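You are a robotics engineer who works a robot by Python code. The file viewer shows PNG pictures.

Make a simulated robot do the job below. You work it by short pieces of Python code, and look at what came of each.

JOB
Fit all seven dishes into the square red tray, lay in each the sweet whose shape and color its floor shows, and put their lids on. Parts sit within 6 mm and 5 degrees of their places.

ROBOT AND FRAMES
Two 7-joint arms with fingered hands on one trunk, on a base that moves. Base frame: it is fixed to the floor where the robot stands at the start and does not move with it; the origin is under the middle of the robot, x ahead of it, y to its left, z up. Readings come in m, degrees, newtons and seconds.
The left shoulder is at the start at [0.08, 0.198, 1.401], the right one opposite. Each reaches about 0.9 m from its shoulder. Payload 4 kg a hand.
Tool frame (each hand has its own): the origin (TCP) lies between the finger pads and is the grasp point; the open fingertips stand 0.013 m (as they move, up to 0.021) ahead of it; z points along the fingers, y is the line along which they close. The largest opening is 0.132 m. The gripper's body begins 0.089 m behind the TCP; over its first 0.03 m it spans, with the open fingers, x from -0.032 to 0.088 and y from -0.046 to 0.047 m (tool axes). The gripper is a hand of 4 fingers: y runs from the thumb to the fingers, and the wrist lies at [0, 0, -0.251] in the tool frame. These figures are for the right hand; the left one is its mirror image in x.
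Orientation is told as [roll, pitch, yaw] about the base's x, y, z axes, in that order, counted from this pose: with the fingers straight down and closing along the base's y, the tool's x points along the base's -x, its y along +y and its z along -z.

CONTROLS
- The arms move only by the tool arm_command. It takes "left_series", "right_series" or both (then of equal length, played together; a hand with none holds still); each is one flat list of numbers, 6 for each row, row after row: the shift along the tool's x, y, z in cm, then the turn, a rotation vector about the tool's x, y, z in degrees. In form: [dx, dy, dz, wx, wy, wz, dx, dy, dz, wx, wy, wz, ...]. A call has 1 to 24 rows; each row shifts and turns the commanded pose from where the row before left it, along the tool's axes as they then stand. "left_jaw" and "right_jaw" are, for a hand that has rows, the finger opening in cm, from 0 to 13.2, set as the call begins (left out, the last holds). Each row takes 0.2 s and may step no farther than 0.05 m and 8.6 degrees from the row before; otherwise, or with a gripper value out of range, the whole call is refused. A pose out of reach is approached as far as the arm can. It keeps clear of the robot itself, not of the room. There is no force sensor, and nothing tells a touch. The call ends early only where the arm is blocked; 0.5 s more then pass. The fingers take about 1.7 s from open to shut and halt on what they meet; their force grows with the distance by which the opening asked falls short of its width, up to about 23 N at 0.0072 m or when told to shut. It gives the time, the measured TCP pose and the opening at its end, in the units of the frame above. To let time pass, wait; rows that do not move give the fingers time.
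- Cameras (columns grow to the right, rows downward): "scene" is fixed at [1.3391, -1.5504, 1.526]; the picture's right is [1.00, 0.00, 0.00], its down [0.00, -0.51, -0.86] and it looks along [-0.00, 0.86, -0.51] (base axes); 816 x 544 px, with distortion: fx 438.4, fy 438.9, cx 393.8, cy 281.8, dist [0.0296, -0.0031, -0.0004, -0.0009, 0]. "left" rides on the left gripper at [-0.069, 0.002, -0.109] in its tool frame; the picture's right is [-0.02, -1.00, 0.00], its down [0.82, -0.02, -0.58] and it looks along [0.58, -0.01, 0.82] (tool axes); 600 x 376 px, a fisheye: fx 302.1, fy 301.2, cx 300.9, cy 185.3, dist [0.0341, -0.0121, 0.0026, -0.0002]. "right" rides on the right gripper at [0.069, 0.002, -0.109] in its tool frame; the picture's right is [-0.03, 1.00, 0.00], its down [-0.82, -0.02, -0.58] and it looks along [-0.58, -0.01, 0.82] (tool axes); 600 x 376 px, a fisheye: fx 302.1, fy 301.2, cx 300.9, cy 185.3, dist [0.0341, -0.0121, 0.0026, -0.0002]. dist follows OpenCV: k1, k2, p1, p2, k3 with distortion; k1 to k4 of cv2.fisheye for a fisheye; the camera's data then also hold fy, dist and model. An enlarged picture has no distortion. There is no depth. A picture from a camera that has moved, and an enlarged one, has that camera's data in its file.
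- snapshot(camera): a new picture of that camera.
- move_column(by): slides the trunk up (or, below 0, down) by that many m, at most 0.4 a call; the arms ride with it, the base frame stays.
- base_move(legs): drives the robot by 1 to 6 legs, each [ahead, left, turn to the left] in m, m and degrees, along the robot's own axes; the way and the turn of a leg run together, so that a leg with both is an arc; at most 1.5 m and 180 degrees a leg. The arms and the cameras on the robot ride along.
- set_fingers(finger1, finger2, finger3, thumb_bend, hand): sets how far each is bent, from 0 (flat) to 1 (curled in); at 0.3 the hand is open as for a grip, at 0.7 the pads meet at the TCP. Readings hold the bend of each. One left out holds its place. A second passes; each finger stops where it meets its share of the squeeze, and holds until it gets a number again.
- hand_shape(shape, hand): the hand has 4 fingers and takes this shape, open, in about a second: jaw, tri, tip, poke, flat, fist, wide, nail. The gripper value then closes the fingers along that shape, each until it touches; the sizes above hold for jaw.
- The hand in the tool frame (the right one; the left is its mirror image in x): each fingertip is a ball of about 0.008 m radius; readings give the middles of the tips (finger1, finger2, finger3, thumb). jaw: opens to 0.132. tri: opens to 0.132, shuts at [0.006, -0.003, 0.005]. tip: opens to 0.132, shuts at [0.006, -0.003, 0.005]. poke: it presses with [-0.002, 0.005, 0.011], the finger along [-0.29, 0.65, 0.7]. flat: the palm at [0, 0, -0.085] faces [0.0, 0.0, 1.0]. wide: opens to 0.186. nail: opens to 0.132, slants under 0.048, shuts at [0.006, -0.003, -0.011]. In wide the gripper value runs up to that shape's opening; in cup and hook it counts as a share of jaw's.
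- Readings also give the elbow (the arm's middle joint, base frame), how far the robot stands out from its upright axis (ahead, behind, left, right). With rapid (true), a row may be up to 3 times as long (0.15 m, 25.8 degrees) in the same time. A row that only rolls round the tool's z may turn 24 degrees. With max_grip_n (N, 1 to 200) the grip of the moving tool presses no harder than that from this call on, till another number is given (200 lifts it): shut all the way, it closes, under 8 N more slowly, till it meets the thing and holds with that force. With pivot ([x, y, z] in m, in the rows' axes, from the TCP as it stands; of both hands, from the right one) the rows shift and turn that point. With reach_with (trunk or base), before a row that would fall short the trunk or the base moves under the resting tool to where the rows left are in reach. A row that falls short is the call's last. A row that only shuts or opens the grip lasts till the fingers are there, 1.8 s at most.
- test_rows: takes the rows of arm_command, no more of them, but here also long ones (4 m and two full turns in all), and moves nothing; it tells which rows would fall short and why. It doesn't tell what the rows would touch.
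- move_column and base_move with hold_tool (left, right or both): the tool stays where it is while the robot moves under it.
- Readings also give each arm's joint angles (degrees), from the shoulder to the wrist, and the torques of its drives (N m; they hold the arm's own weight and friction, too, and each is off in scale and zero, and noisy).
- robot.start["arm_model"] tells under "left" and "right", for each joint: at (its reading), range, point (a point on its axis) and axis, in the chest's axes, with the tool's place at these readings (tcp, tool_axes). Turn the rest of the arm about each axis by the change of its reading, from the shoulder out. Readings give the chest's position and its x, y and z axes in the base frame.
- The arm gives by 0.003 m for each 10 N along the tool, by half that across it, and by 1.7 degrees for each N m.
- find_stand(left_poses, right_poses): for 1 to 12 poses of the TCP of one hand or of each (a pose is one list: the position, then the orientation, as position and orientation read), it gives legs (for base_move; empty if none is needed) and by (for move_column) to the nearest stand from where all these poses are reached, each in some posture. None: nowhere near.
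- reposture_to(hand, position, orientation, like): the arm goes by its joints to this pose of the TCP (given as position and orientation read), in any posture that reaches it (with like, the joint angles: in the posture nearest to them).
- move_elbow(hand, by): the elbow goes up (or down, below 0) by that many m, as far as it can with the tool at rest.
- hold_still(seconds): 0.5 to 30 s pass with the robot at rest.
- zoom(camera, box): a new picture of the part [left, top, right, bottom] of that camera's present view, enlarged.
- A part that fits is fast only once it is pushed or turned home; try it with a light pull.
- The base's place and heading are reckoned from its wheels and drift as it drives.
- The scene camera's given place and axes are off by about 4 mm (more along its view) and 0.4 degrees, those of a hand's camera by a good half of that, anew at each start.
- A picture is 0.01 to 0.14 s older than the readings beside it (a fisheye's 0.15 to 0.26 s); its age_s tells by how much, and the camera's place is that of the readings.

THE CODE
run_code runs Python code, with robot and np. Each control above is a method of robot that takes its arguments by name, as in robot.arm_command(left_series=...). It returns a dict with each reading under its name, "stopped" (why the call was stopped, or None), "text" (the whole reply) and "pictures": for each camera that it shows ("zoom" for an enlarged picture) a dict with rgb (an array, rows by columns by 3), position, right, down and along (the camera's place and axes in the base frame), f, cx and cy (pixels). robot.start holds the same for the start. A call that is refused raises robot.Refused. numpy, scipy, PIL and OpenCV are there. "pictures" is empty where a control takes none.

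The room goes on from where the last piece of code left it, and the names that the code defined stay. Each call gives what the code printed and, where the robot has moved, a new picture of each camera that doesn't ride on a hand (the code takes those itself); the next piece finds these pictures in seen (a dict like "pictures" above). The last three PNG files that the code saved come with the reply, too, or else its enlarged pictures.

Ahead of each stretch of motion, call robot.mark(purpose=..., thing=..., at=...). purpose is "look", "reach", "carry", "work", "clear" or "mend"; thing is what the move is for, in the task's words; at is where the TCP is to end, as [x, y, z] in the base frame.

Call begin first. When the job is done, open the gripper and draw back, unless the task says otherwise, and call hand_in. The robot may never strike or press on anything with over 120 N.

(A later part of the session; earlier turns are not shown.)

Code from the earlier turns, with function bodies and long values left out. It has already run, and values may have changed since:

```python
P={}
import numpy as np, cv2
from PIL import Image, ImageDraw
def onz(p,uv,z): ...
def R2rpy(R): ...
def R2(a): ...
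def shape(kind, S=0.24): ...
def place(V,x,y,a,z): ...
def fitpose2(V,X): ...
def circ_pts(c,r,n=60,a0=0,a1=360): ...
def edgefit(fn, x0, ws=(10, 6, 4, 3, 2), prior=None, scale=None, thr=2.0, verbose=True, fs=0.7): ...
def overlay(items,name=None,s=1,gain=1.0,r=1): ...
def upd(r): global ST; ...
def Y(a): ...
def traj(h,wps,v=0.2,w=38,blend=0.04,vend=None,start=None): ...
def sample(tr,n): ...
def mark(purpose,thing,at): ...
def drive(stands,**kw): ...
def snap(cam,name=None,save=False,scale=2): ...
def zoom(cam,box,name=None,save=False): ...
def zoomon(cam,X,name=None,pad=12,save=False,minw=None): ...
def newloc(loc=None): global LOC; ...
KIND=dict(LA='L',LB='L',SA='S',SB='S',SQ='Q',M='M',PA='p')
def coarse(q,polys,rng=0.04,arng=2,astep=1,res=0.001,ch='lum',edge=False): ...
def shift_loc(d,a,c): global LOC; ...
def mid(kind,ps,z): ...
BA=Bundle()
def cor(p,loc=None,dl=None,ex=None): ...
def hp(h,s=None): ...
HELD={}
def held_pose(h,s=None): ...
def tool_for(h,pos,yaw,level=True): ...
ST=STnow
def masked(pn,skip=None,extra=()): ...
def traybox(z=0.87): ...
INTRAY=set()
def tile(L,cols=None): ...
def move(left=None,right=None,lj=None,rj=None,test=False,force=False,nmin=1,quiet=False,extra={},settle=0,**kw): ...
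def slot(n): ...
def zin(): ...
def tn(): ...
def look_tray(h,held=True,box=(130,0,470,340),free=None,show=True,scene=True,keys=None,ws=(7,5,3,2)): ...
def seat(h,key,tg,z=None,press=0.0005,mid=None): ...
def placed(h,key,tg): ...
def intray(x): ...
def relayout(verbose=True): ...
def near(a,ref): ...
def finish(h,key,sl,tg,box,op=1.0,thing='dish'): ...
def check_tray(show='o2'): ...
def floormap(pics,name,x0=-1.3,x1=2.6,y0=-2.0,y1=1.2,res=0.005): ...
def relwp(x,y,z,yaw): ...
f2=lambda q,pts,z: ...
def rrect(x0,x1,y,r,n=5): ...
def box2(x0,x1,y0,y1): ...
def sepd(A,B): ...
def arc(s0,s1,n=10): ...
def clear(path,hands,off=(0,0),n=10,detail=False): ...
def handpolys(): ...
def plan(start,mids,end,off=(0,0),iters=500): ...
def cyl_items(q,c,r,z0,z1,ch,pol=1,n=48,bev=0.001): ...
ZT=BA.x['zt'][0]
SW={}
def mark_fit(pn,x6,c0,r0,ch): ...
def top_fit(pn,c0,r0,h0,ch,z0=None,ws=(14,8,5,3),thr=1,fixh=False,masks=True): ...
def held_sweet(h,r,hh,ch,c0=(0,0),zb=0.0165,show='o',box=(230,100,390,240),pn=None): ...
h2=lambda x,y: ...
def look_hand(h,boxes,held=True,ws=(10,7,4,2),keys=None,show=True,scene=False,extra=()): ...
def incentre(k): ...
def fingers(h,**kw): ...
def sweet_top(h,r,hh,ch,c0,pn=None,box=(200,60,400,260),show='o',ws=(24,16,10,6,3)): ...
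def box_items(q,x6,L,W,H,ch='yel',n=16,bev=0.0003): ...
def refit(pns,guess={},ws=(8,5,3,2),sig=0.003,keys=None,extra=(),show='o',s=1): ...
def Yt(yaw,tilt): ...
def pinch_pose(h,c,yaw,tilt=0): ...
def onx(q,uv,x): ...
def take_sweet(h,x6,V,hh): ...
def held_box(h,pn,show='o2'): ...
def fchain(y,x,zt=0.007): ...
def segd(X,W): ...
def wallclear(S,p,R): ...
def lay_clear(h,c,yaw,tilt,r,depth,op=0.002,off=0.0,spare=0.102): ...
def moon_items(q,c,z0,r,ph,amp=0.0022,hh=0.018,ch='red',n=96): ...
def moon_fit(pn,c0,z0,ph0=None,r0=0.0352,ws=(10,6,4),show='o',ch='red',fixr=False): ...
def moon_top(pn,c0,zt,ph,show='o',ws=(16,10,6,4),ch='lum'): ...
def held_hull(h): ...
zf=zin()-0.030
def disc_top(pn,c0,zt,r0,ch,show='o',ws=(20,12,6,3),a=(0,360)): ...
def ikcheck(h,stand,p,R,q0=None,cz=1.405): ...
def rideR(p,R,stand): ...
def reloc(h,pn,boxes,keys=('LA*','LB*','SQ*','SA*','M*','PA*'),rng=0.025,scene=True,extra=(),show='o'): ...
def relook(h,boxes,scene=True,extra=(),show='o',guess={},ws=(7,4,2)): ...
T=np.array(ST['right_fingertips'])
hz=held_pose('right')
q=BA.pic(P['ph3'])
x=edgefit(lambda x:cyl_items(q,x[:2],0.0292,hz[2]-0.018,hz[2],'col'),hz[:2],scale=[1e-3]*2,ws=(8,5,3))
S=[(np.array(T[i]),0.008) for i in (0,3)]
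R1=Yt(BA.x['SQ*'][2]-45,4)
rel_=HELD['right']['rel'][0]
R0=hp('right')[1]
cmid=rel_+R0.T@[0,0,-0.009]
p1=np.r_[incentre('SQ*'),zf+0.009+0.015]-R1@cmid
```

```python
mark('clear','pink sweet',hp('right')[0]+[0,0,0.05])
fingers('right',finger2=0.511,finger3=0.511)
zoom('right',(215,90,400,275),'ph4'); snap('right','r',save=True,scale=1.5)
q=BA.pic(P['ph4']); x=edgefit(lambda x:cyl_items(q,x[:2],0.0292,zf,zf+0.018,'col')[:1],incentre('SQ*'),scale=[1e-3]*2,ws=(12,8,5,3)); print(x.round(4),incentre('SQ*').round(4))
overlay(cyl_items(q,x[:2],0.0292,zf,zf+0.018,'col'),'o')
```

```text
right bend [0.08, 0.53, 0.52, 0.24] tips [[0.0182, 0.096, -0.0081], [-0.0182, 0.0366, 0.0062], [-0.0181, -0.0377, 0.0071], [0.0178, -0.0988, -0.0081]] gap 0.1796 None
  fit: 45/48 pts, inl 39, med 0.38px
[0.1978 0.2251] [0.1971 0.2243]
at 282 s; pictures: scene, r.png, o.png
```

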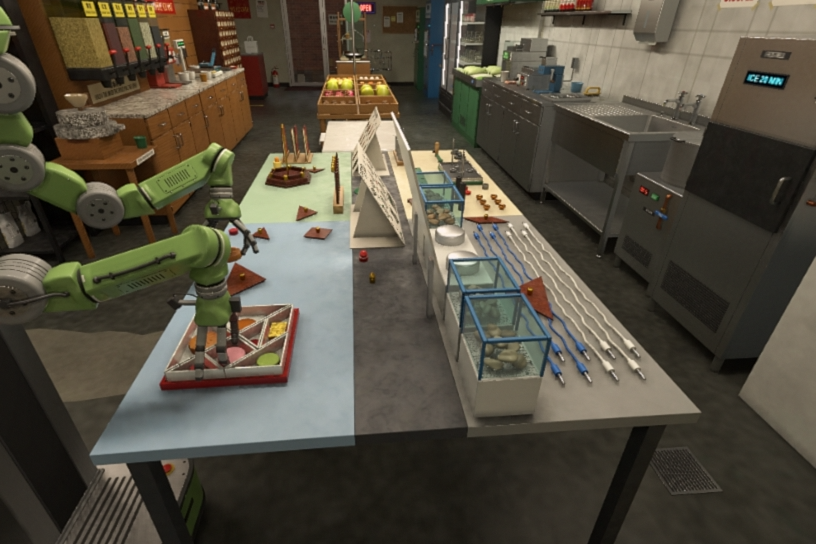

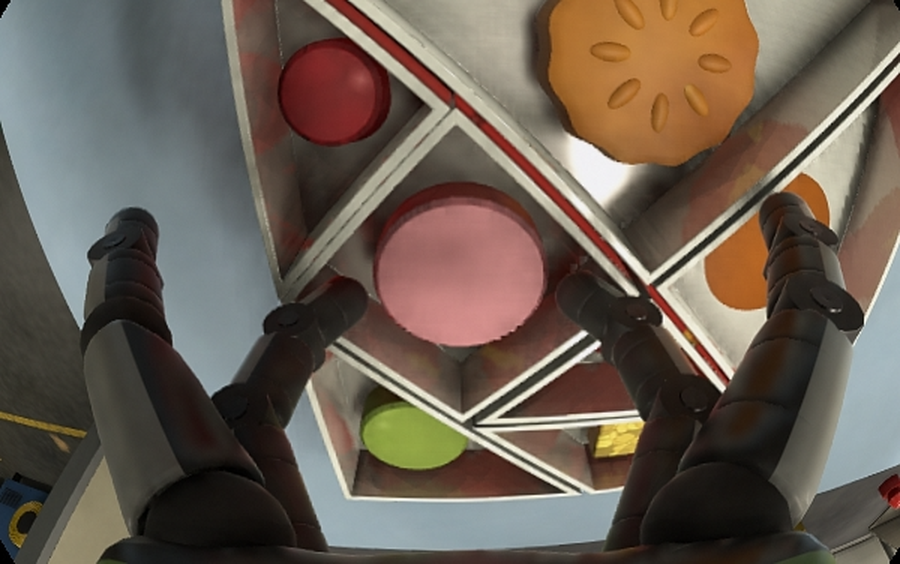

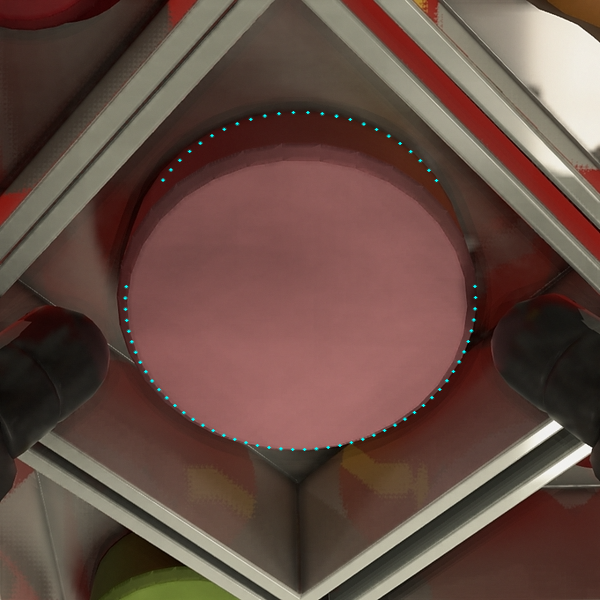

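```python
HELD.pop('right')
pf,Rf=tool_for('left',[*incentre('LB*'),zf+0.018],BA.x['LB*'][2]+90); T=np.array(ST['left_fingertips'])
print(T,R2rpy(Rf),wallclear(fchain(0.085,-0.018)+fchain(-0.085,-0.018),pf,Rf),wallclear(fchain(0.046,0.018,0.0055)+fchain(-0.046,0.018,0.0055),pf,Rf),(pf+T@Rf.T).round(4))
r0,Rr0=hp('right'); l0,Rl0=hp('left'); pr_,yr_=relwp(0.46,-0.24,0.955,0)
mark('carry','mooncake sweet',pf)
wr=[(r0+[0,0,0.012],Rr0,0.05),(r0+[0,-0.003,0.05],Rr0,0.12),(pr_,Yt(10,15),0.18)]
wl=[(l0+[0,-0.001,0],Rl0,0.001/0.4),(pf+[-0.015,0.05,0.058],Rf,0.18),(pf+[0,0,0.044],Rf,0.08)]
tl=sample(traj('left',wl),12); tr=sample(traj('right',wr),12)
print([round(float(min(np.linalg.norm((a[0]-s*a[1][:,2])-(c[0]-s2*c[1][:,2])) for s in(0,.12,.25) for s2 in (0,.12,.25))),2) for a,c in zip(tl,tr)])
move(left=wl,right=wr,settle=2)
snap('left','l',save=True,scale=1.5)
n=relook('left',[(90,0,330,270),(270,0,520,270)],scene=True,show='o',ws=(7,4,2)); print(held_pose('left').round(4),incentre('LB*').round(4))
```

```text
[[-0.0178  0.085  -0.0022]
 [ 0.0181  0.0399  0.0055]
 [ 0.0178 -0.0412  0.0058]
 [-0.0174 -0.0853 -0.0011]] [ -0.0288 -19.8352 -89.9303] 0.010947589411942724 0.004467124536750307 [[0.2809 0.327  0.8946]
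 [0.2358 0.3581 0.8752]
 [0.1547 0.3576 0.875 ]
 [0.1106 0.3268 0.8935]]
[0.38, 0.38, 0.38, 0.37, 0.33, 0.3, 0.28, 0.27, 0.26, 0.27, 0.28, 0.28, 0.29]
left [0.1957 0.3452 0.9312] [  0.2  -19.8  -90.16] gap 0.1554 q [-9.0, 8.9, 15.0, 84.5, 152.5, 130.8, 147.3]
right [0.1493 0.0636 0.9536] [-0.1  15.3  10.14] gap 0.189 q [3.5, -8.0, 65.2, 42.1, 113.2, 151.2, 12.3]
base [-0.31   0.304 -0.263] chest z 1.411 t 285.7 stopped None
pts 1308 inl 1280 med 0.18
offsets {'L1': [-1.6, -0.1], 'L2': [-1.6, 2.1], 'M': [1.3, -1.0], 'S1': [1.1, -0.5], 'Q': [0.1, -0.8], 'S2': [1.3, 2.4], 'P': [1.4, 1.1]}
gaps [('L1|wallu-', 2.0), ('L1|L2', 3.0), ('L1|S1', 3.3), ('L1|Q', 2.9), ('L2|wallu-', 3.0), ('L2|wallv+', 1.5), ('L2|S2', 3.3), ('M|wallu+', 2.0), ('M|wallv-', 2.5), ('M|S1', 2.7), ('M|Q', 2.1), ('M|P', 2.3), ('S1|wallv-', 2.7), ('S1|Q', 0.6), ('Q|wallv-', 3.1), ('S2|P', 1.1), ('P|wallu+', 2.0), ('P|wallv+', 3.3)]
angles {'L1': -0.0, 'L2': -0.0, 'M': -0.17, 'P': 0.39, 'S1': -0.36, 'S2': -0.14, 'Q': -0.4}
left [0.1964 0.343  0.9301] [  0.21 -19.79 -90.11]
[  0.196    0.3578   0.9235   0.2293   0.049  -90.0276] [0.1954 0.3576]
at 286 s; pictures: scene, l.png, o.png
```

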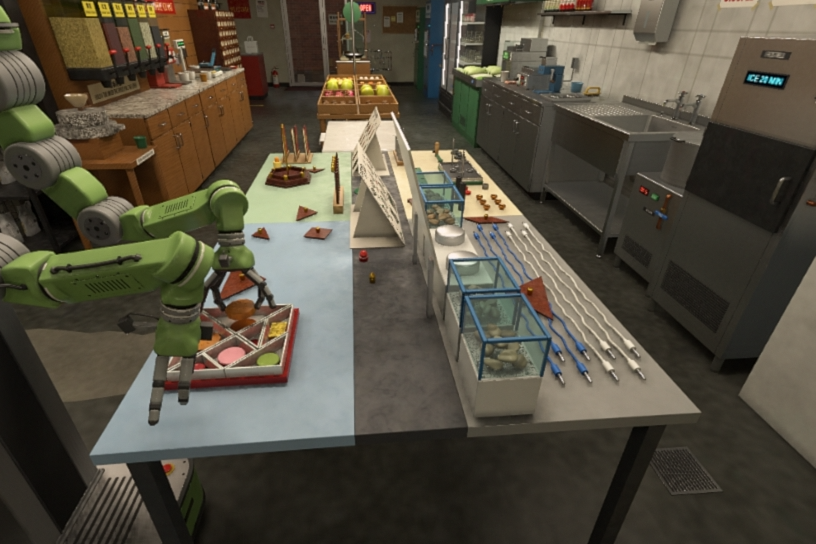

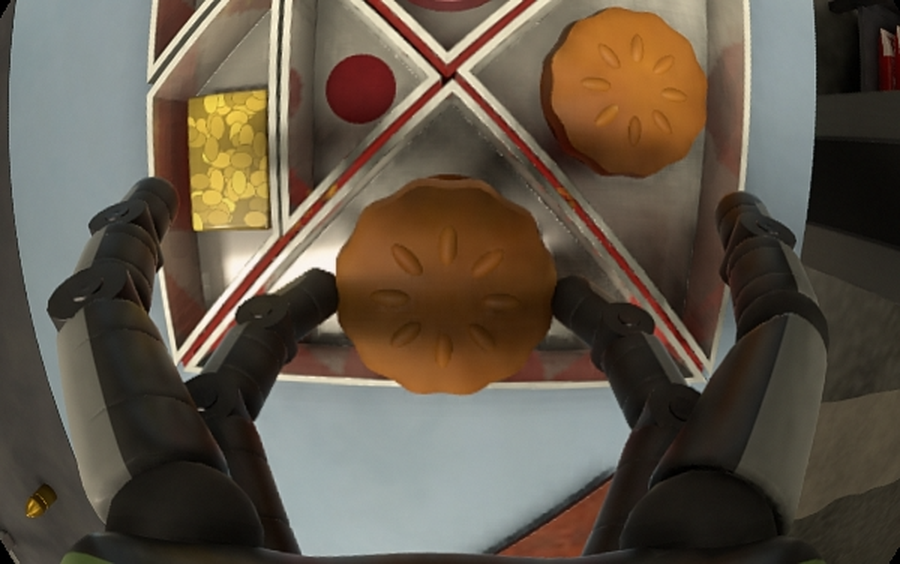

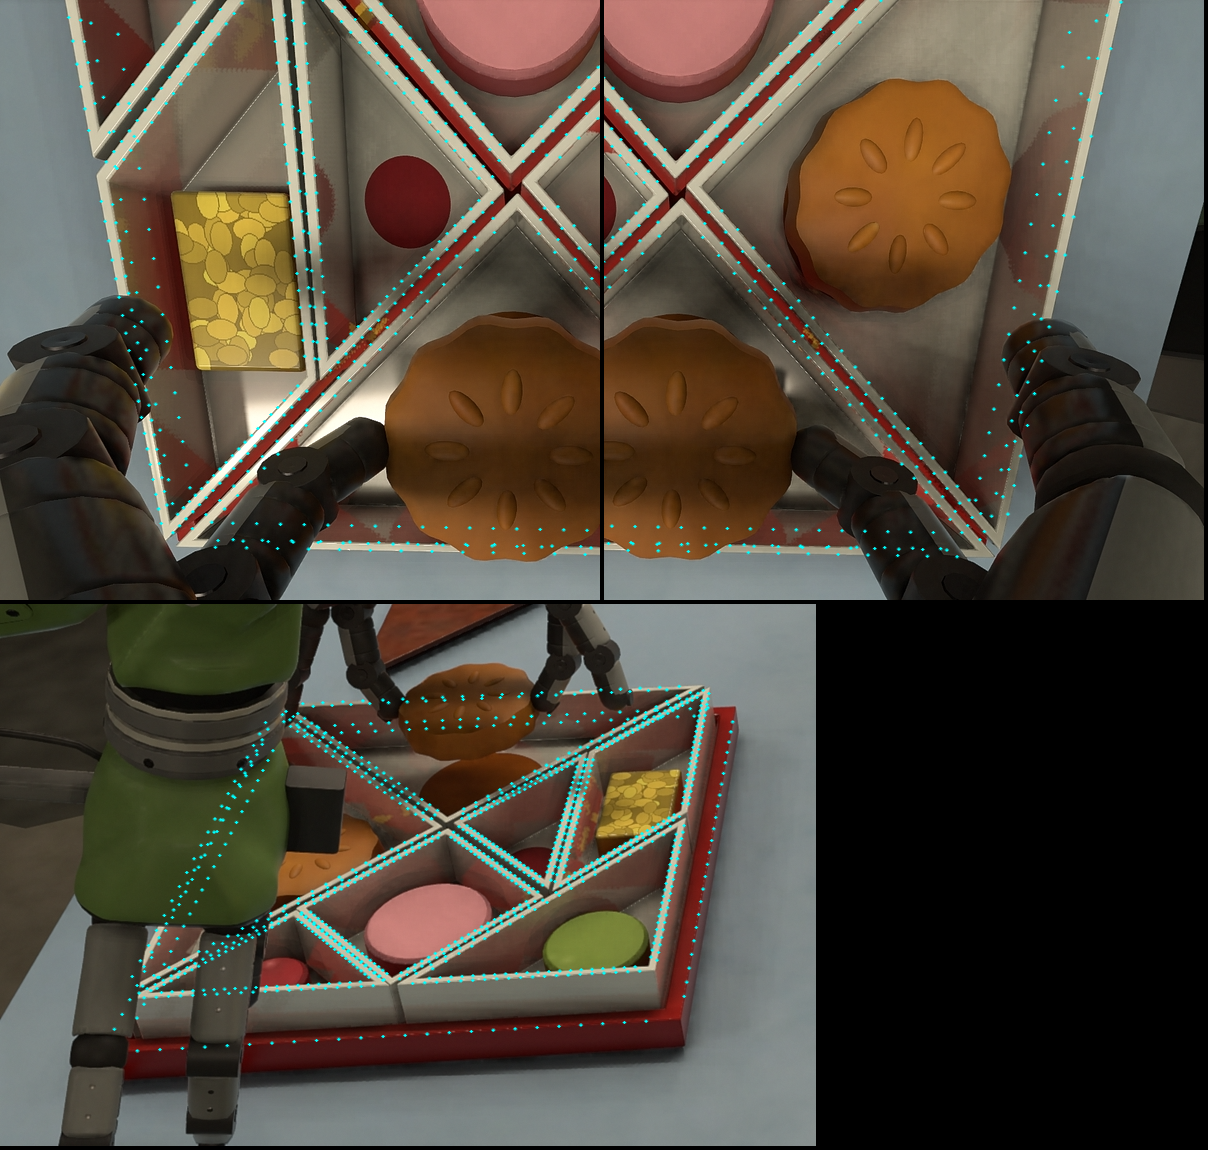

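```python
p1,R1=tool_for('left',[*incentre('LB*'),zf+0.018+0.0005],BA.x['LB*'][2]+90)
move(left=[(p1+[0,0,0.032],R1,0.05),(p1+[0,0,0.008],R1,0.07),(p1,R1,0.03)])
mark('clear','mooncake sweet',p1+[0,0,0.05])
fingers('left',finger2=0.48,finger3=0.48); HELD.pop('left')
zoom('left',(150,60,470,330),'mh4')
n=refit(['mh4'],{},ws=(5,3,2),show=None,extra=[circ_pts([*incentre('LB*'),zf+0.018],0.037)[0]])
m5=moon_top('mh4',incentre('LB*'),zf+0.018,15,ws=(10,6,3),ch='red'); print(incentre('LB*').round(4))
```

```text
left [0.1946 0.344  0.8876] [ -0.1  -19.7  -90.12] gap 0.1554 q [-9.1, 10.1, 10.5, 80.7, 158.5, 120.5, 151.4]
base [-0.31   0.304 -0.215] chest z 1.4111 t 287.2 stopped None
left bend [0.06, 0.48, 0.47, 0.25] tips [[-0.0184, 0.0991, -0.0099], [0.0173, 0.043, 0.0057], [0.018, -0.0451, 0.0059], [-0.0184, -0.0982, -0.0091]] gap 0.1812 None
pts 112 inl 99 med 0.34
offsets {'L1': [-1.6, -0.0], 'L2': [-1.6, 2.3], 'M': [1.3, -1.0], 'S1': [1.1, -0.5], 'Q': [0.1, -0.8], 'S2': [1.2, 2.5], 'P': [1.5, 1.0]}
gaps [('L1|wallu-', 2.0), ('L1|L2', 2.9), ('L1|S1', 3.3), ('L1|Q', 2.9), ('L2|wallu-', 3.0), ('L2|wallv+', 1.2), ('L2|S2', 3.2), ('M|wallu+', 2.0), ('M|wallv-', 2.5), ('M|S1', 2.7), ('M|Q', 2.1), ('M|P', 2.2), ('S1|wallv-', 2.7), ('S1|Q', 0.6), ('Q|wallv-', 3.1), ('S2|P', 1.2), ('P|wallu+', 1.9), ('P|wallv+', 3.4)]
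angles {'L1': 0.03, 'L2': -0.07, 'M': -0.17, 'P': 0.38, 'S1': -0.36, 'S2': -0.39, 'Q': -0.4}
  fit: 138/144 pts, inl 94, med 0.59px
moon [ 0.1939  0.3579  0.0356 14.1968]
[0.1953 0.3578]
at 288 s; pictures: scene, o.png
```

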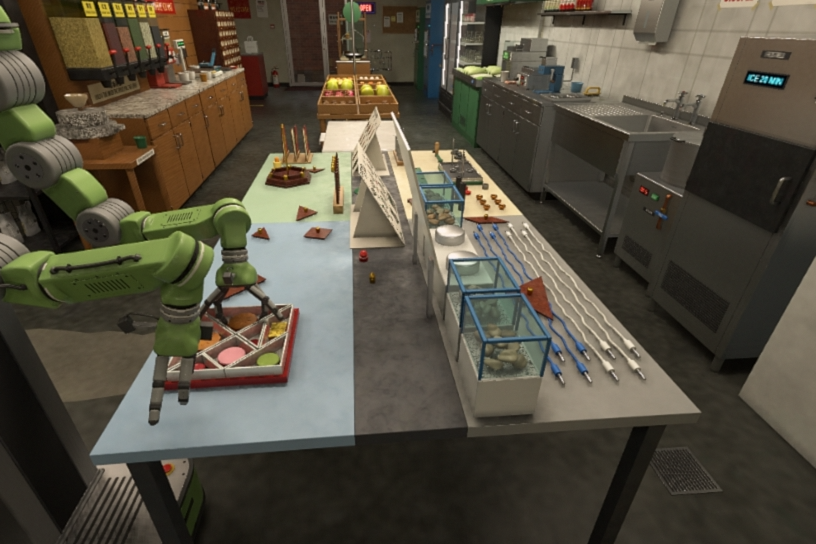

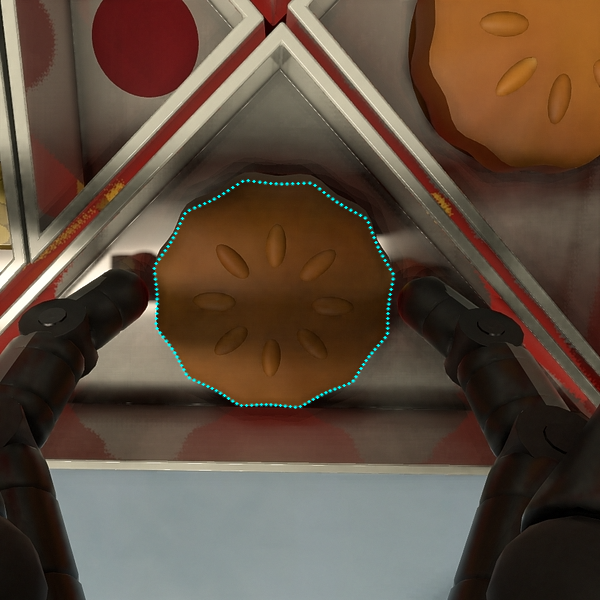

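```python
LID0={'lA':('L',0.135,0.597),'sA':('S',0.142,0.93),'q':('Q',0.347,0.92),'m':('M',0.278,1.12),'sB':('S',0.28,1.73),'p':('p',0.996,1.0),'lB':('L',0.98,0.44)}
L=[]
for k,(kind,u,v) in LID0.items():
    r=0.13 if kind=='L' else 0.09
    zoomon('scene',np.vstack([circ_pts([u,v,ZT],r)[0],[u,v,ZT+0.03]]),'lid_'+k,pad=2); L.append(P['lid_'+k]['rgb'])
Image.fromarray(tile(L[:4])).save('o.png'); Image.fromarray(tile(L[4:])).save('o2.png')
snap('left','l',save=True,scale=1.5)
```

```text
at 288 s; pictures: o.png, o2.png, l.png
```

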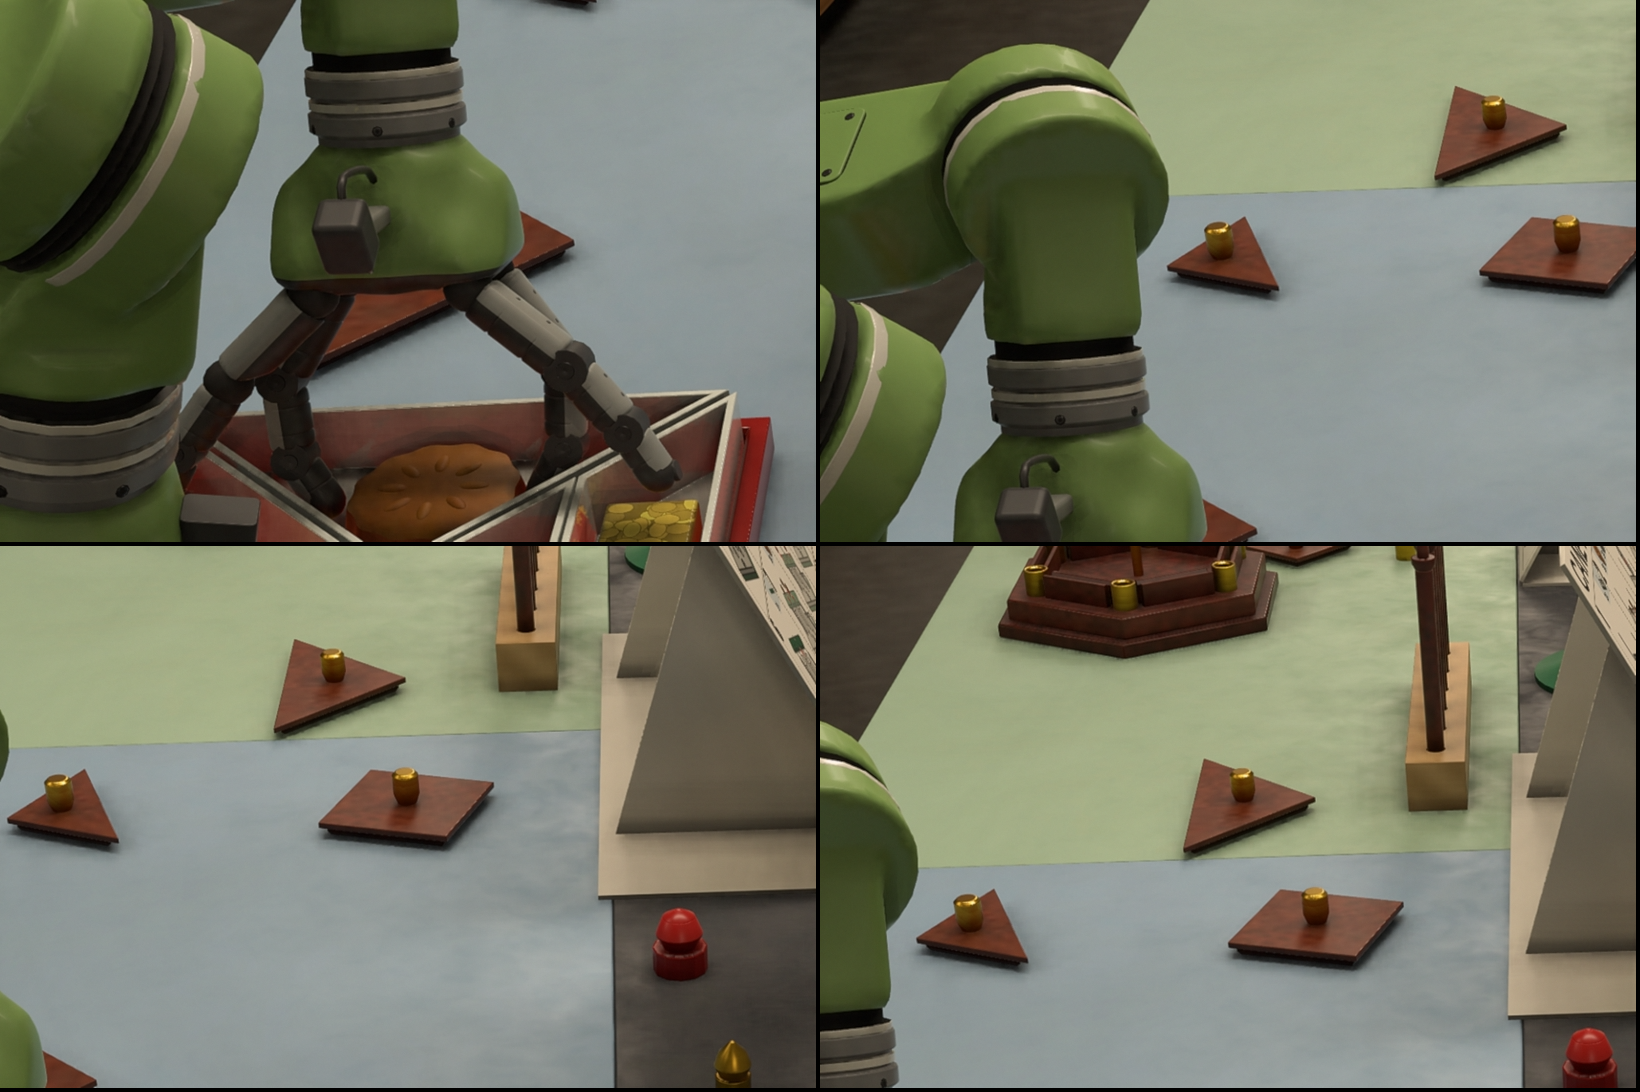

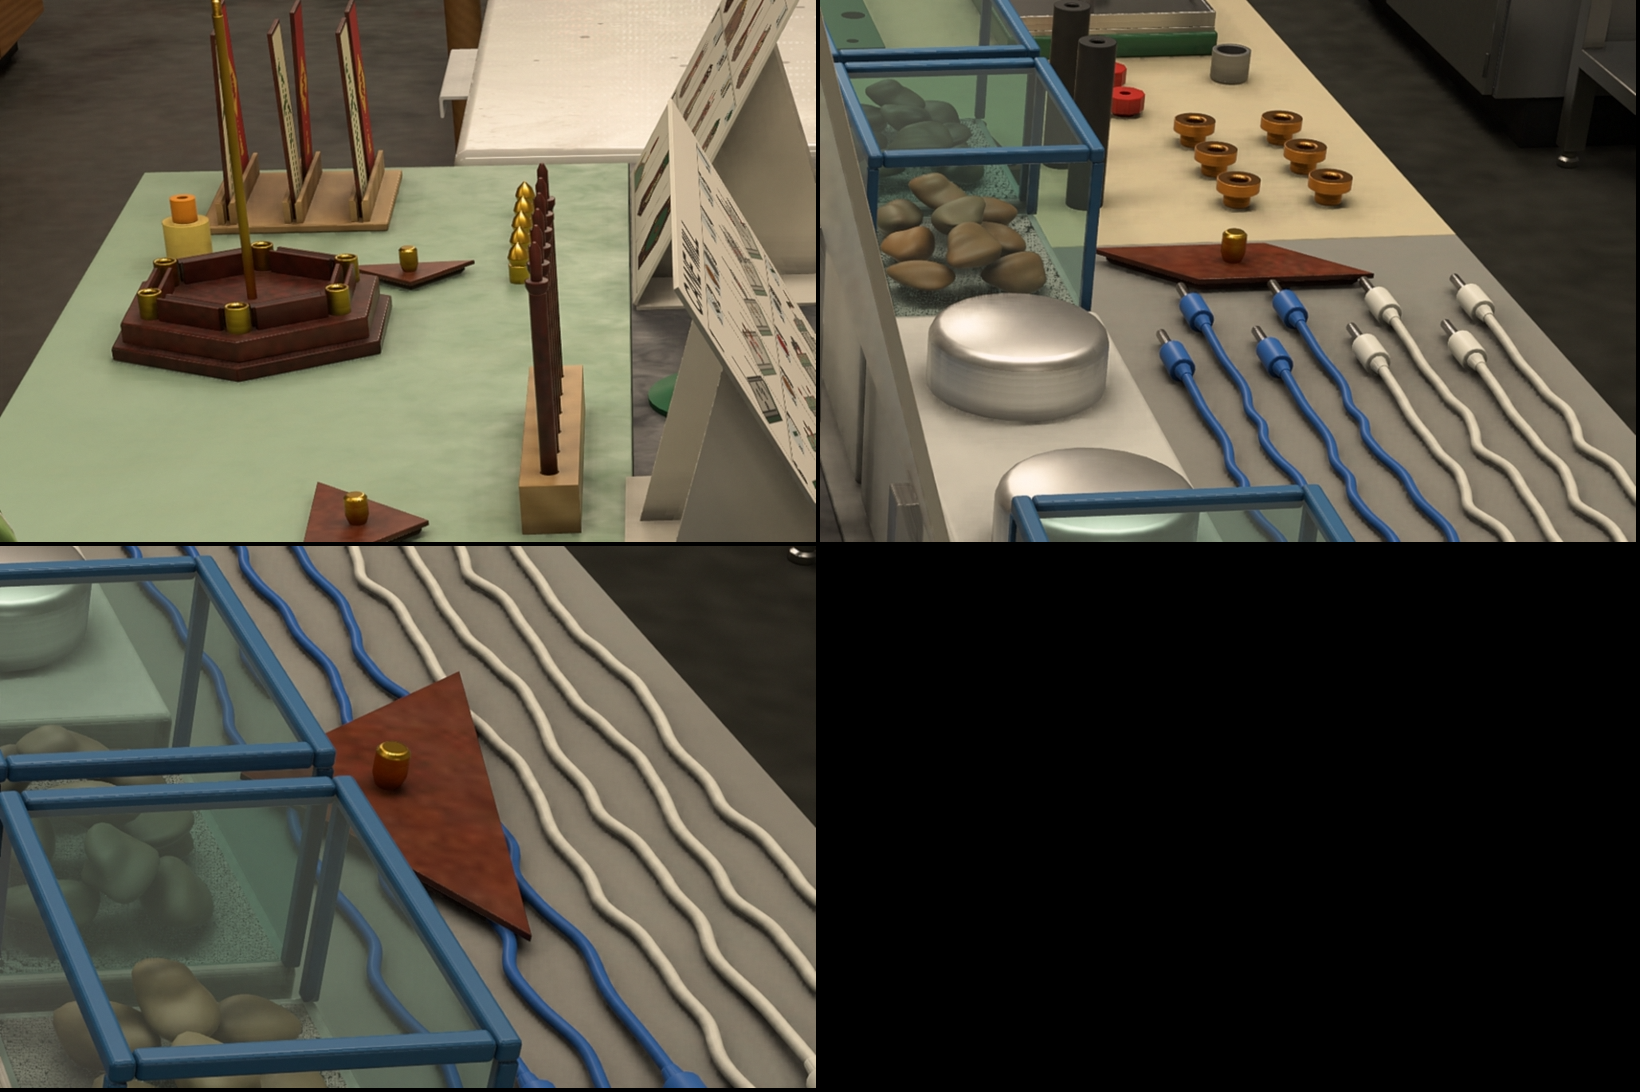

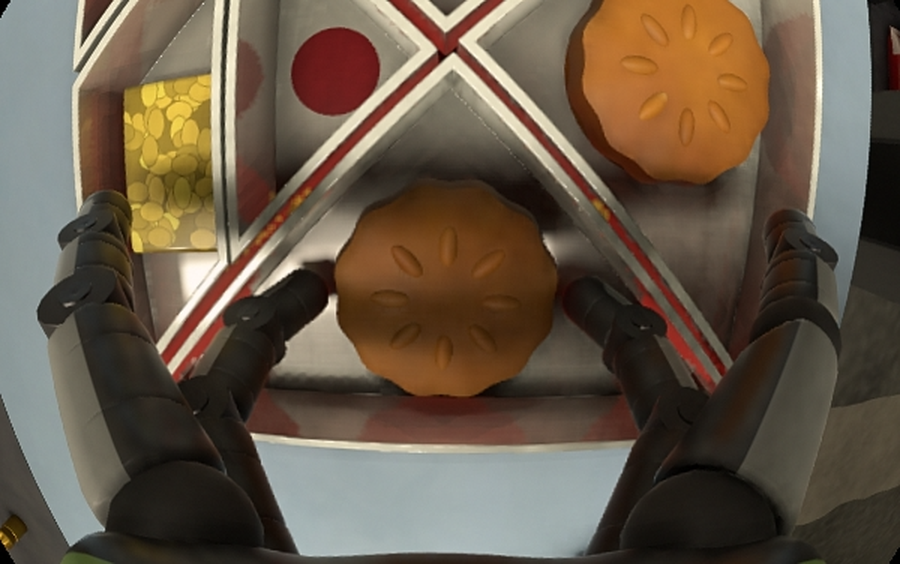

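```python
pa=dict(P['s_a']); pa['cam']='scene'; P['lid_lA']=pa
ZL=ZT+0.008
s=630/816
px={'lA':np.array([(56,351),(283,249),(141,172)])/s,
    'sA':np.array([(8,818-546),(118,840-546),(85,769-546)]),
    'q':np.array([(319,824-546),(447,838-546),(494,782-546),(371,770-546)]),
    'm':np.array([(275,730-546),(405,678-546),(295,640-546)]),
    'sB':np.array([(415,282),(474,260),(352,270)]),
    'p':np.array([(1097-820,251),(1190-820,279),(1373-820,273),(1265-820,244)]),
    'lB':np.array([(531,937-546),(459,671-546),(243,775-546)])}
src={'sA':'lid_q','q':'lid_q','m':'lid_q'}
kn={'lA':(np.array([174,228])/s,np.array([174,249])/s),'sA':((59,780-546),(60,806-546)),'q':((405,773-546),(406,800-546)),'m':((333,653-546),(333,677-546)),'sB':((408,249),(409,268)),'p':((1234-820,233),(1234-820,259)),'lB':((393,750-546),(391,783-546))}
LID={}
for k,(kind,u,v) in LID0.items():
    q=cor(P[src.get(k,'lid_'+k)]); C=onz(q,px[k],ZL); V=shape(kind); best=None
    for sft in range(len(V)):
        ps=fitpose2(V,np.roll(C,sft,0)); e=np.linalg.norm(place(V,*ps,ZL)-np.roll(C,sft,0),axis=1).max()
        if best is None or e<best[0]: best=(e,ps)
    LID[k]=best[1]; kb=onz(q,[kn[k][1]],ZL)[0]
    print(k,best[1].round(4),'err',round(best[0],4),'sides',np.linalg.norm(C-np.roll(C,-1,0),axis=1).round(4),'knob in lid',((kb[:2]-best[1][:2])@R2(best[1][2])).round(4))
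```

```text
lA [  0.1348   0.5998 -90.3214] err 0.0061 sides [0.162  0.1649 0.2292] knob in lid [-0.0045  0.0065]
sA [  0.1425   0.9351 108.5915] err 0.0037 sides [0.0802 0.1141 0.0786] knob in lid [0.0059 0.0052]
q [ 0.3468  0.9261 72.0496] err 0.0022 sides [0.082  0.0838 0.0815 0.0826] knob in lid [0.0037 0.0027]
m [  0.279    1.1303 -88.7046] err 0.0045 sides [0.1149 0.1128 0.1623] knob in lid [-0.0077  0.0046]
sB [   0.2835    1.7176 -169.7926] err 0.0096 sides [0.0774 0.106  0.0693] knob in lid [ 0.0032 -0.0088]
p [   0.9929    0.9975 -179.5186] err 0.0083 sides [0.071  0.1205 0.0778 0.1137] knob in lid [-0.0032 -0.0041]
lB [ 0.981   0.4441 76.5254] err 0.0041 sides [0.2336 0.1648 0.1628] knob in lid [0.0026 0.0077]
at 288 s; pictures: none, as the robot has not moved
```

```python
dS=np.array([1.,0])
for tilt in (10,20,30):
    for sh,off in ((0.001,0.003),(0.002,0.004),(0.002,0.0055),(0.002,0.007)):
        print(tilt,sh,off,[lay_clear('left',incentre('SB*')+dS*sh,180,tilt,0.0162,d,op=0.0015,off=off,spare=0.04) for d in (-0.006,-0.003,0.0,0.004,0.008)])
print(incentre('SB*'),SW['redA'])
x,it=top_fit('lid_lA' if False else 'sRA',SW['redA'],0.016,0.016,'rg',fixh=True); print(x.round(4)); RA=x
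```

```text
10 0.001 0.003 [(-0.9, 13.9), (-2.3, 12.6), (-3.4, 11.6), (-4.6, 11.1), (-6.0, 11.0)]
10 0.002 0.004 [(0.4, 12.7), (-0.8, 11.3), (-1.9, 10.3), (-3.4, 9.6), (-4.7, 9.6)]
10 0.002 0.0055 [(1.5, 11.7), (0.3, 10.3), (-0.8, 9.2), (-2.3, 8.6), (-3.6, 8.5)]
10 0.002 0.007 [(2.7, 10.9), (1.5, 9.3), (0.4, 8.2), (-1.1, 7.5), (-2.3, 7.5)]
20 0.001 0.003 [(-0.9, 16.7), (-2.4, 14.8), (-3.2, 13.1), (-4.1, 11.3), (-5.2, 10.3)]
20 0.002 0.004 [(0.3, 15.7), (-1.0, 13.7), (-1.8, 11.9), (-2.8, 10.0), (-3.8, 8.9)]
20 0.002 0.0055 [(1.3, 15.0), (0.3, 12.9), (-0.5, 11.0), (-1.7, 9.0), (-2.5, 7.8)]
20 0.002 0.007 [(2.5, 14.3), (1.6, 12.1), (0.7, 10.1), (-0.4, 8.1), (-1.3, 6.8)]
30 0.001 0.003 [(-1.0, 20.0), (-2.5, 17.6), (-3.1, 15.4), (-3.7, 12.7), (-4.3, 10.5)]
30 0.002 0.004 [(0.2, 19.2), (-1.1, 16.7), (-1.7, 14.4), (-2.3, 11.6), (-2.8, 9.3)]
30 0.002 0.0055 [(1.3, 18.6), (0.1, 16.1), (-0.4, 13.7), (-1.1, 10.8), (-1.6, 8.4)]
30 0.002 0.007 [(2.4, 18.1), (1.5, 15.5), (0.9, 13.0), (-0.3, 10.0), (-2.3, 7.5)]
[0.2333 0.2878] [0.0374 0.957  0.0145 0.0178]
  fit: 72/72 pts, inl 72, med 0.54px
[0.0366 0.9594 0.0157 0.016 ]
at 288 s; pictures: none, as the robot has not moved
```

```python
Na=np.array([-0.21,0.43,0.]); offR=0.004; yR=190
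dR=np.array(Y(yR)[:2,0])
pR,RR=pinch_pose('left',[*RA[:2]+dR*offR,ZT+0.012],yR,10); pl_,Rl_=rideR(pR+[0,0,0.045],RR,Na)
l0,Rl0=hp('left'); pr_,yr_=relwp(0.37,-0.44,0.955,20)
mark('reach','red sweet',pR)
move(left=[(l0+[0,0,0.012],Rl0,0.05),(l0+[0,0,0.055],Rl0,0.12)],quiet=True)
move(left=[(np.array([0.09,0.68,0.945]),Yt(225,-14)),(pl_,Rl_)],right=[(pr_,yr_)],lj=5.2,rj=4.0)
drive([Na]); upd(robot.hold_still(seconds=0.5)); newloc()
print(ST['left_fingertips'],ST['right_fingertips'])
snap('left','l',save=True,scale=1.5)
```

```text
left [-0.0776  0.8314  0.9126] [   0.4  -10.1 -170.1] gap 0.0518 q [60.4, -18.9, 61.7, 56.3, 122.4, 134.1, -11.8]
right [ 0.0586 -0.1378  0.9558] [-0.2  0.3 20. ] gap 0.0405 q [39.5, -26.4, 72.8, 58.3, 131.4, 132.0, -18.1]
base [-0.31   0.303 -0.196] chest z 1.4054 t 293.8 stopped None
legs [[0.0999, 0.1268, 0.2]]
left [0.0246 0.9586 0.9133] [   0.2  -10.3 -170.1] gap 0.0518 q [60.3, -19.1, 61.9, 56.5, 122.2, 134.2, -11.7]
right [ 0.1612 -0.0095  0.9574] [-0.2  0.2 20. ] gap 0.0405 q [39.7, -26.6, 73.0, 58.4, 131.5, 132.2, -18.3]
base [-0.208  0.428 -0.296] chest z 1.4045 t 295.8 stopped None
[[-0.0179, 0.0332, 0.0063], [0.0177, 0.0341, 0.005], [0.0175, -0.0333, 0.005], [-0.0179, -0.0342, 0.0049]] [[0.0187, 0.0273, 0.0047], [-0.0185, 0.0289, 0.0051], [-0.0181, -0.0283, 0.0046], [0.0174, -0.0282, 0.0054]]
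at 296 s; pictures: scene, l.png
```

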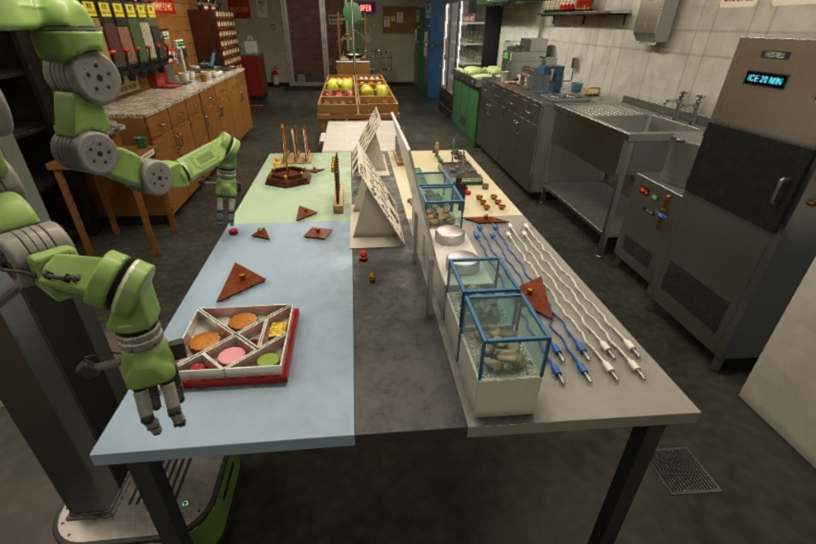

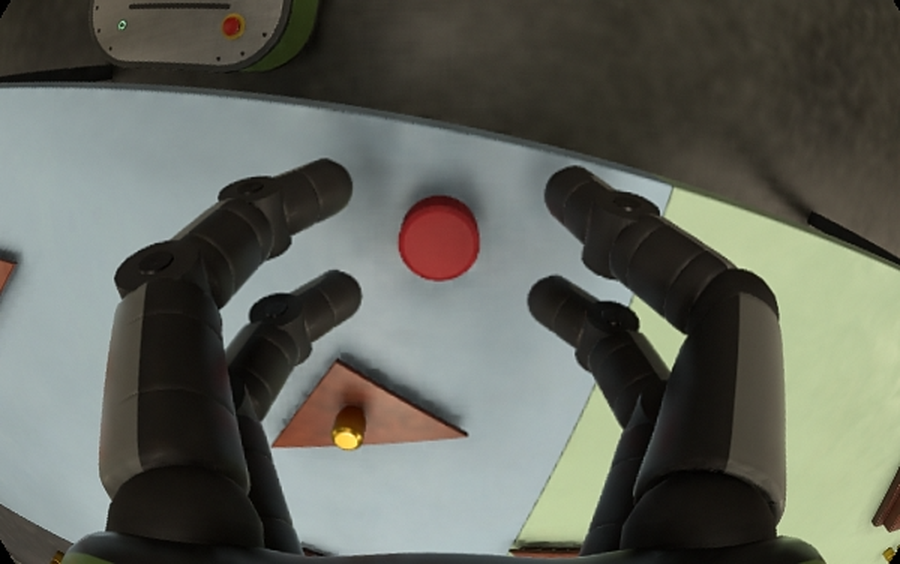

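```python
snap('right','r',save=True,scale=1.2)
zoomon('right',np.vstack([traybox(0.85),traybox(0.9)]),'rt'); q=cor(masked('rt'))
d,a,c,sc=coarse(q,[mid(KIND[k],BA.x[k],zin()) for k in INTRAY],rng=0.01,arng=1,astep=0.5); print(d,a,sc); shift_loc(d,a,c)
zoomon('scene',np.vstack([traybox(0.85),traybox(0.9)]),'st'); n=refit(['rt','st'],{},ws=(6,4,2),show=None)
zoomon('left',circ_pts([*RA[:2],ZT+0.01],0.025)[0],'rh'); x,it=top_fit('rh',RA,0.016,0.016,'rg',fixh=True,ws=(24,14,8,4)); print(x.round(4),RA.round(4)); ra=x
zoomon('left',np.vstack([place(shape('S'),*LID['sA'],ZL),[0.14,0.935,ZL+0.025]]),'sAl'); zoomon('scene',np.vstack([place(shape('S'),*LID['sA'],ZL),[0.14,0.935,ZL+0.025]]),'sAs')
Image.fromarray(tile([cv2.resize(P['sAl']['rgb'],None,fx=1.5,fy=1.5),overlay(it)[0]])).save('o.png')
```

```text
[-0.001 -0.001] 0.0 6.6995583
pts 1230 inl 1221 med 0.15
offsets {'L1': [-1.6, 0.1], 'L2': [-1.6, 2.1], 'M': [1.3, -1.0], 'S1': [1.2, -0.5], 'Q': [0.1, -0.8], 'S2': [1.3, 2.4], 'P': [1.4, 1.0]}
gaps [('L1|wallu-', 2.0), ('L1|L2', 2.9), ('L1|S1', 3.5), ('L1|Q', 3.0), ('L2|wallu-', 3.0), ('L2|wallv+', 1.4), ('L2|S2', 3.2), ('M|wallu+', 2.1), ('M|wallv-', 2.4), ('M|S1', 2.6), ('M|Q', 2.1), ('M|P', 2.3), ('S1|wallv-', 2.7), ('S1|Q', 0.5), ('Q|wallv-', 3.1), ('S2|P', 1.1), ('P|wallu+', 2.0), ('P|wallv+', 3.4)]
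angles {'L1': -0.01, 'L2': -0.02, 'M': -0.17, 'P': 0.39, 'S1': -0.38, 'S2': -0.17, 'Q': -0.43}
  fit: 72/72 pts, inl 71, med 0.31px
[0.0373 0.9574 0.016  0.016 ] [0.0366 0.9594 0.0157 0.016 ]
at 296 s; pictures: r.png, o.png
```

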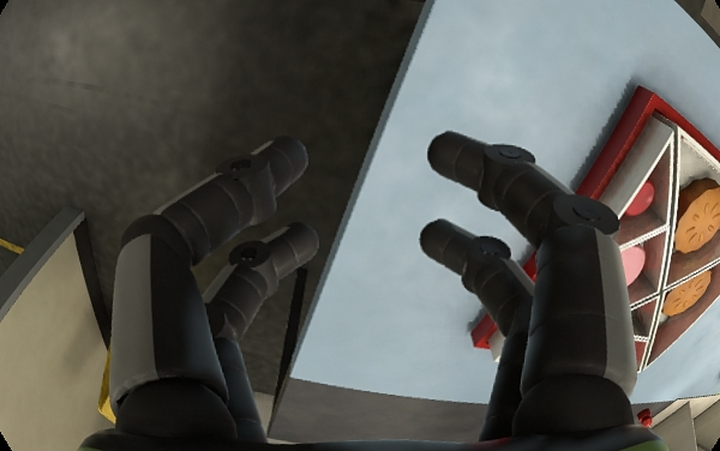

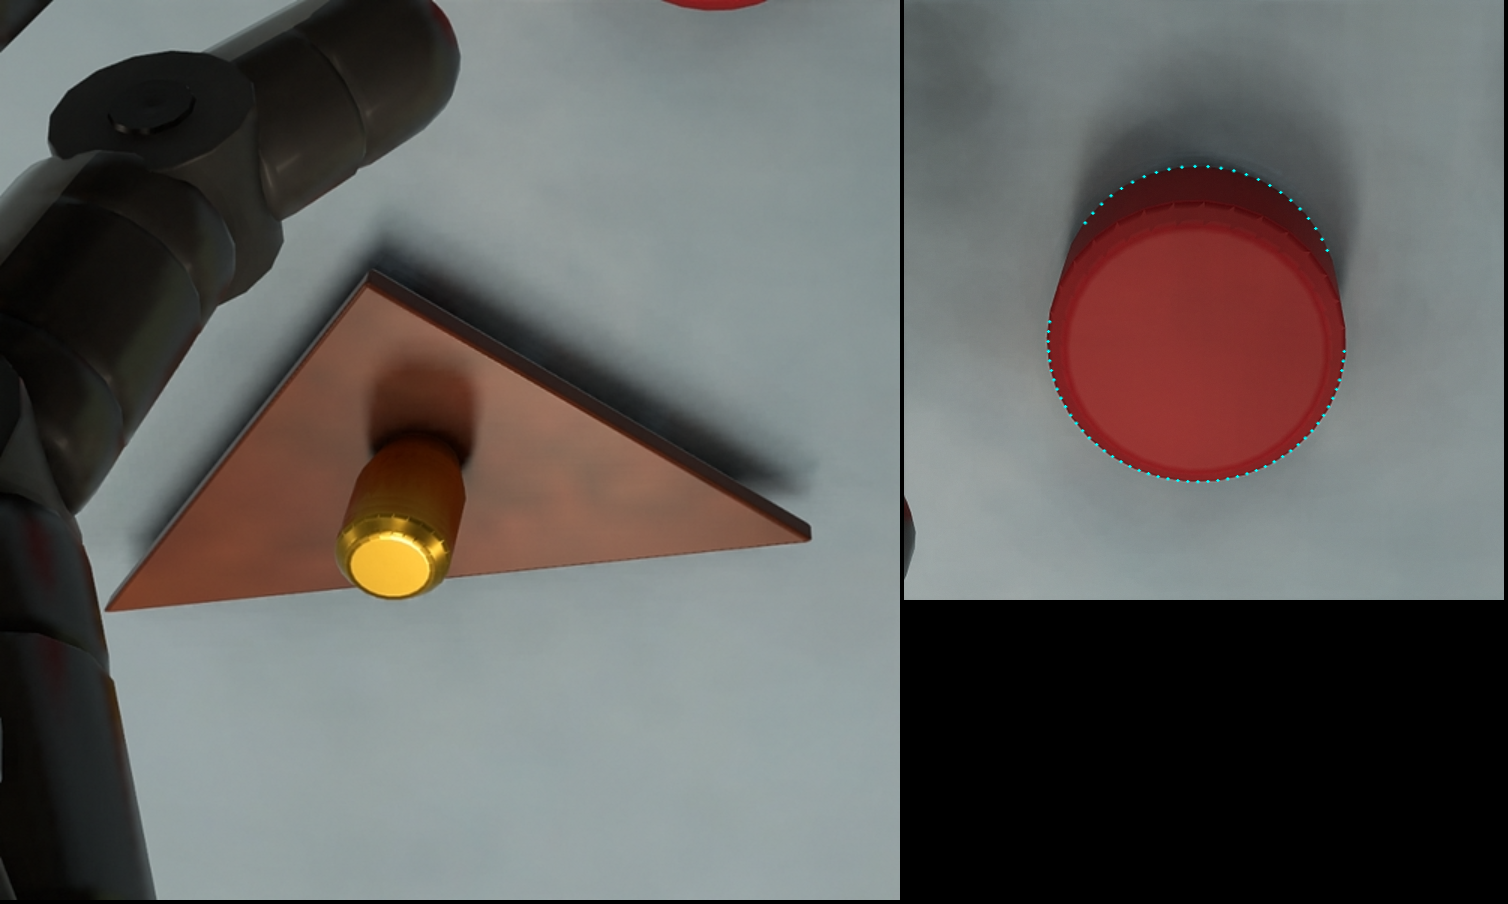

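```python
p,R=pinch_pose('left',[*ra[:2]+dR*0.0035,ZT+0.0118],yR,10)
move(left=[(p+[0,0,0.02],R,0.06),(p,R,0.04)])
fingers('left',finger2=0.68,finger3=0.68)
zoom('left',(235,135,365,255),'rh2'); x2,it=top_fit('rh2',ra,0.016,0.016,'rg',fixh=True); tp,tR=hp('left'); T=np.array(ST['left_fingertips']); print(x2.round(4),'pinch at',(tp+tR@T[1:3].mean(0)).round(4)); overlay(it,'o')
```

```text
left [0.0241 0.9556 0.8706] [   0.1   -10.2  -169.91] gap 0.0518 q [59.8, -15.9, 53.3, 56.8, 127.8, 125.8, -5.1]
base [-0.208  0.427 -0.207] chest z 1.4045 t 298.1 stopped None
left bend [0.54, 0.61, 0.61, 0.54] tips [[-0.0179, 0.0332, 0.0063], [0.0183, 0.0211, 0.0079], [0.0179, -0.0213, 0.0087], [-0.0179, -0.0342, 0.0049]] gap 0.0523 None
  fit: 54/72 pts, inl 54, med 0.26px
[0.0363 0.9571 0.0161 0.016 ] pinch at [0.0399 0.9577 0.8606]
at 299 s; pictures: scene, o.png
```

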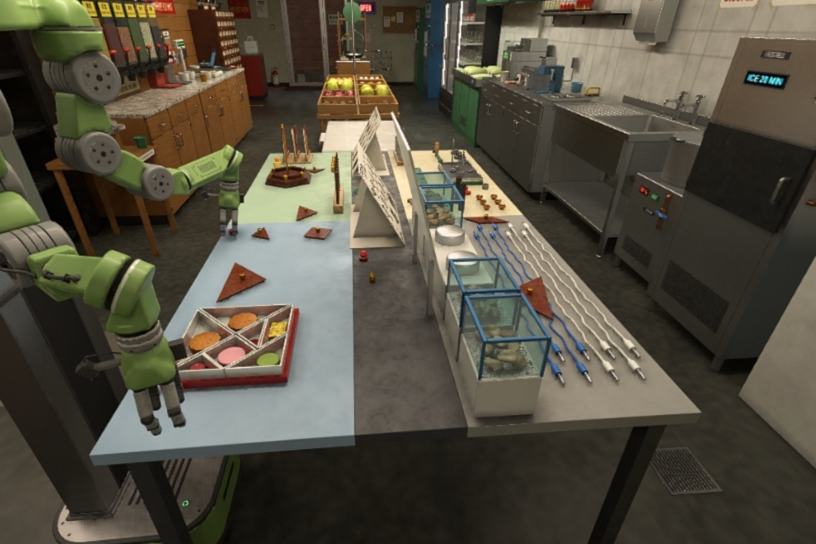

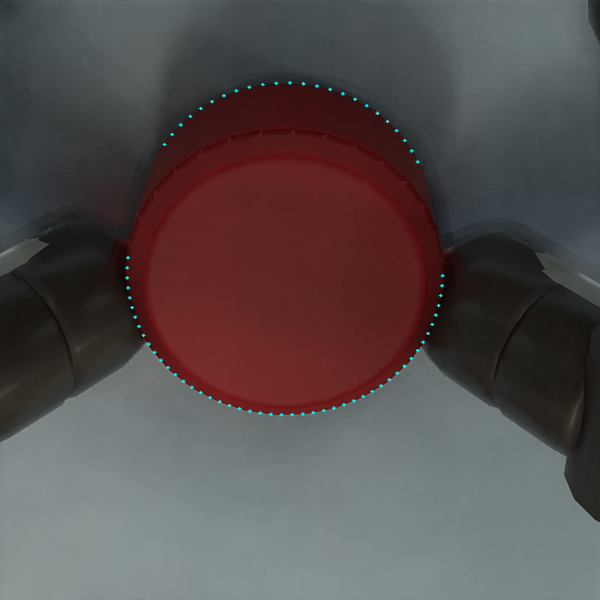

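```python
take_sweet('left',[x2[0],x2[1],ZT+0.016,0,0,R2rpy(hp('left')[1])[2]],circ_pts([0,0,0],0.016,12)[0][:,:2],0.016)
tgR=incentre('SB*')+dS*0.0015
p1,R1=tool_for('left',[*tgR,zin()+0.007+0.016],BA.x['SB*'][2]+90); p0,R0=hp('left')
mark('carry','red sweet',p1-[0,0,0.012])
move(left=[(p0+[0,0,0.012],R0,0.05),(p0+[0.005,-0.01,0.06],R0,0.12),(np.array([0.17,0.68,0.94]),R1,0.24),(p1+[-0.005,0.04,0.015],R1,0.24),(p1,R1,0.08)],settle=2)
print(ST['left_fingertips'])
snap('left','l',save=True,scale=1.5)
n=relook('left',[(90,30,330,270),(270,30,520,270)],scene=True,show=None,ws=(7,4,2))
hz=held_pose('left'); zoom('left',(235,135,365,255),'rh3'); q=BA.pic(P['rh3'])
fn=lambda x:cyl_items(q,x[:2],0.0161,hz[2]-0.016,hz[2],'col',n=72)
x3=edgefit(fn,hz[:2],scale=[1e-3]*2,ws=(14,8,5,3)); print(x3.round(4),hz.round(4),tgR.round(4)); overlay(fn(x3),'o')
```

```text
left [0.2237 0.2865 0.9154] [  0.   -10.   179.79] gap 0.0523 q [-40.3, 24.4, 19.7, 53.6, 137.8, 132.9, 82.6]
base [-0.208  0.427 -0.207] chest z 1.4084 t 304.2 stopped None
[[-0.0179, 0.0332, 0.0063], [0.0183, 0.0211, 0.0079], [0.0179, -0.0213, 0.0087], [-0.0179, -0.0342, 0.0049]]
pts 1198 inl 1133 med 0.2
offsets {'L1': [-1.6, 0.0], 'L2': [-1.6, 2.1], 'M': [1.3, -1.1], 'S1': [1.1, -0.5], 'Q': [0.1, -0.9], 'S2': [1.3, 2.4], 'P': [1.4, 1.1]}
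gaps [('L1|wallu-', 1.9), ('L1|L2', 2.8), ('L1|S1', 3.4), ('L1|Q', 3.0), ('L2|wallu-', 3.0), ('L2|wallv+', 1.5), ('L2|S2', 3.2), ('M|wallu+', 2.0), ('M|wallv-', 2.4), ('M|S1', 2.7), ('M|Q', 2.1), ('M|P', 2.3), ('S1|wallv-', 2.7), ('S1|Q', 0.5), ('Q|wallv-', 3.0), ('S2|P', 1.2), ('P|wallu+', 2.0), ('P|wallv+', 3.3)]
angles {'L1': -0.05, 'L2': 0.0, 'M': -0.19, 'P': 0.41, 'S1': -0.41, 'S2': -0.15, 'Q': -0.44}
left [0.2237 0.2878 0.9156] [  0.04 -10.02 179.81]
  fit: 69/108 pts, inl 38, med 0.53px
[0.2354 0.288 ] [  0.2365   0.2878   0.9107  -0.1628   0.1026 179.7855] [0.235  0.2877]
at 304 s; pictures: scene, l.png, o.png
```

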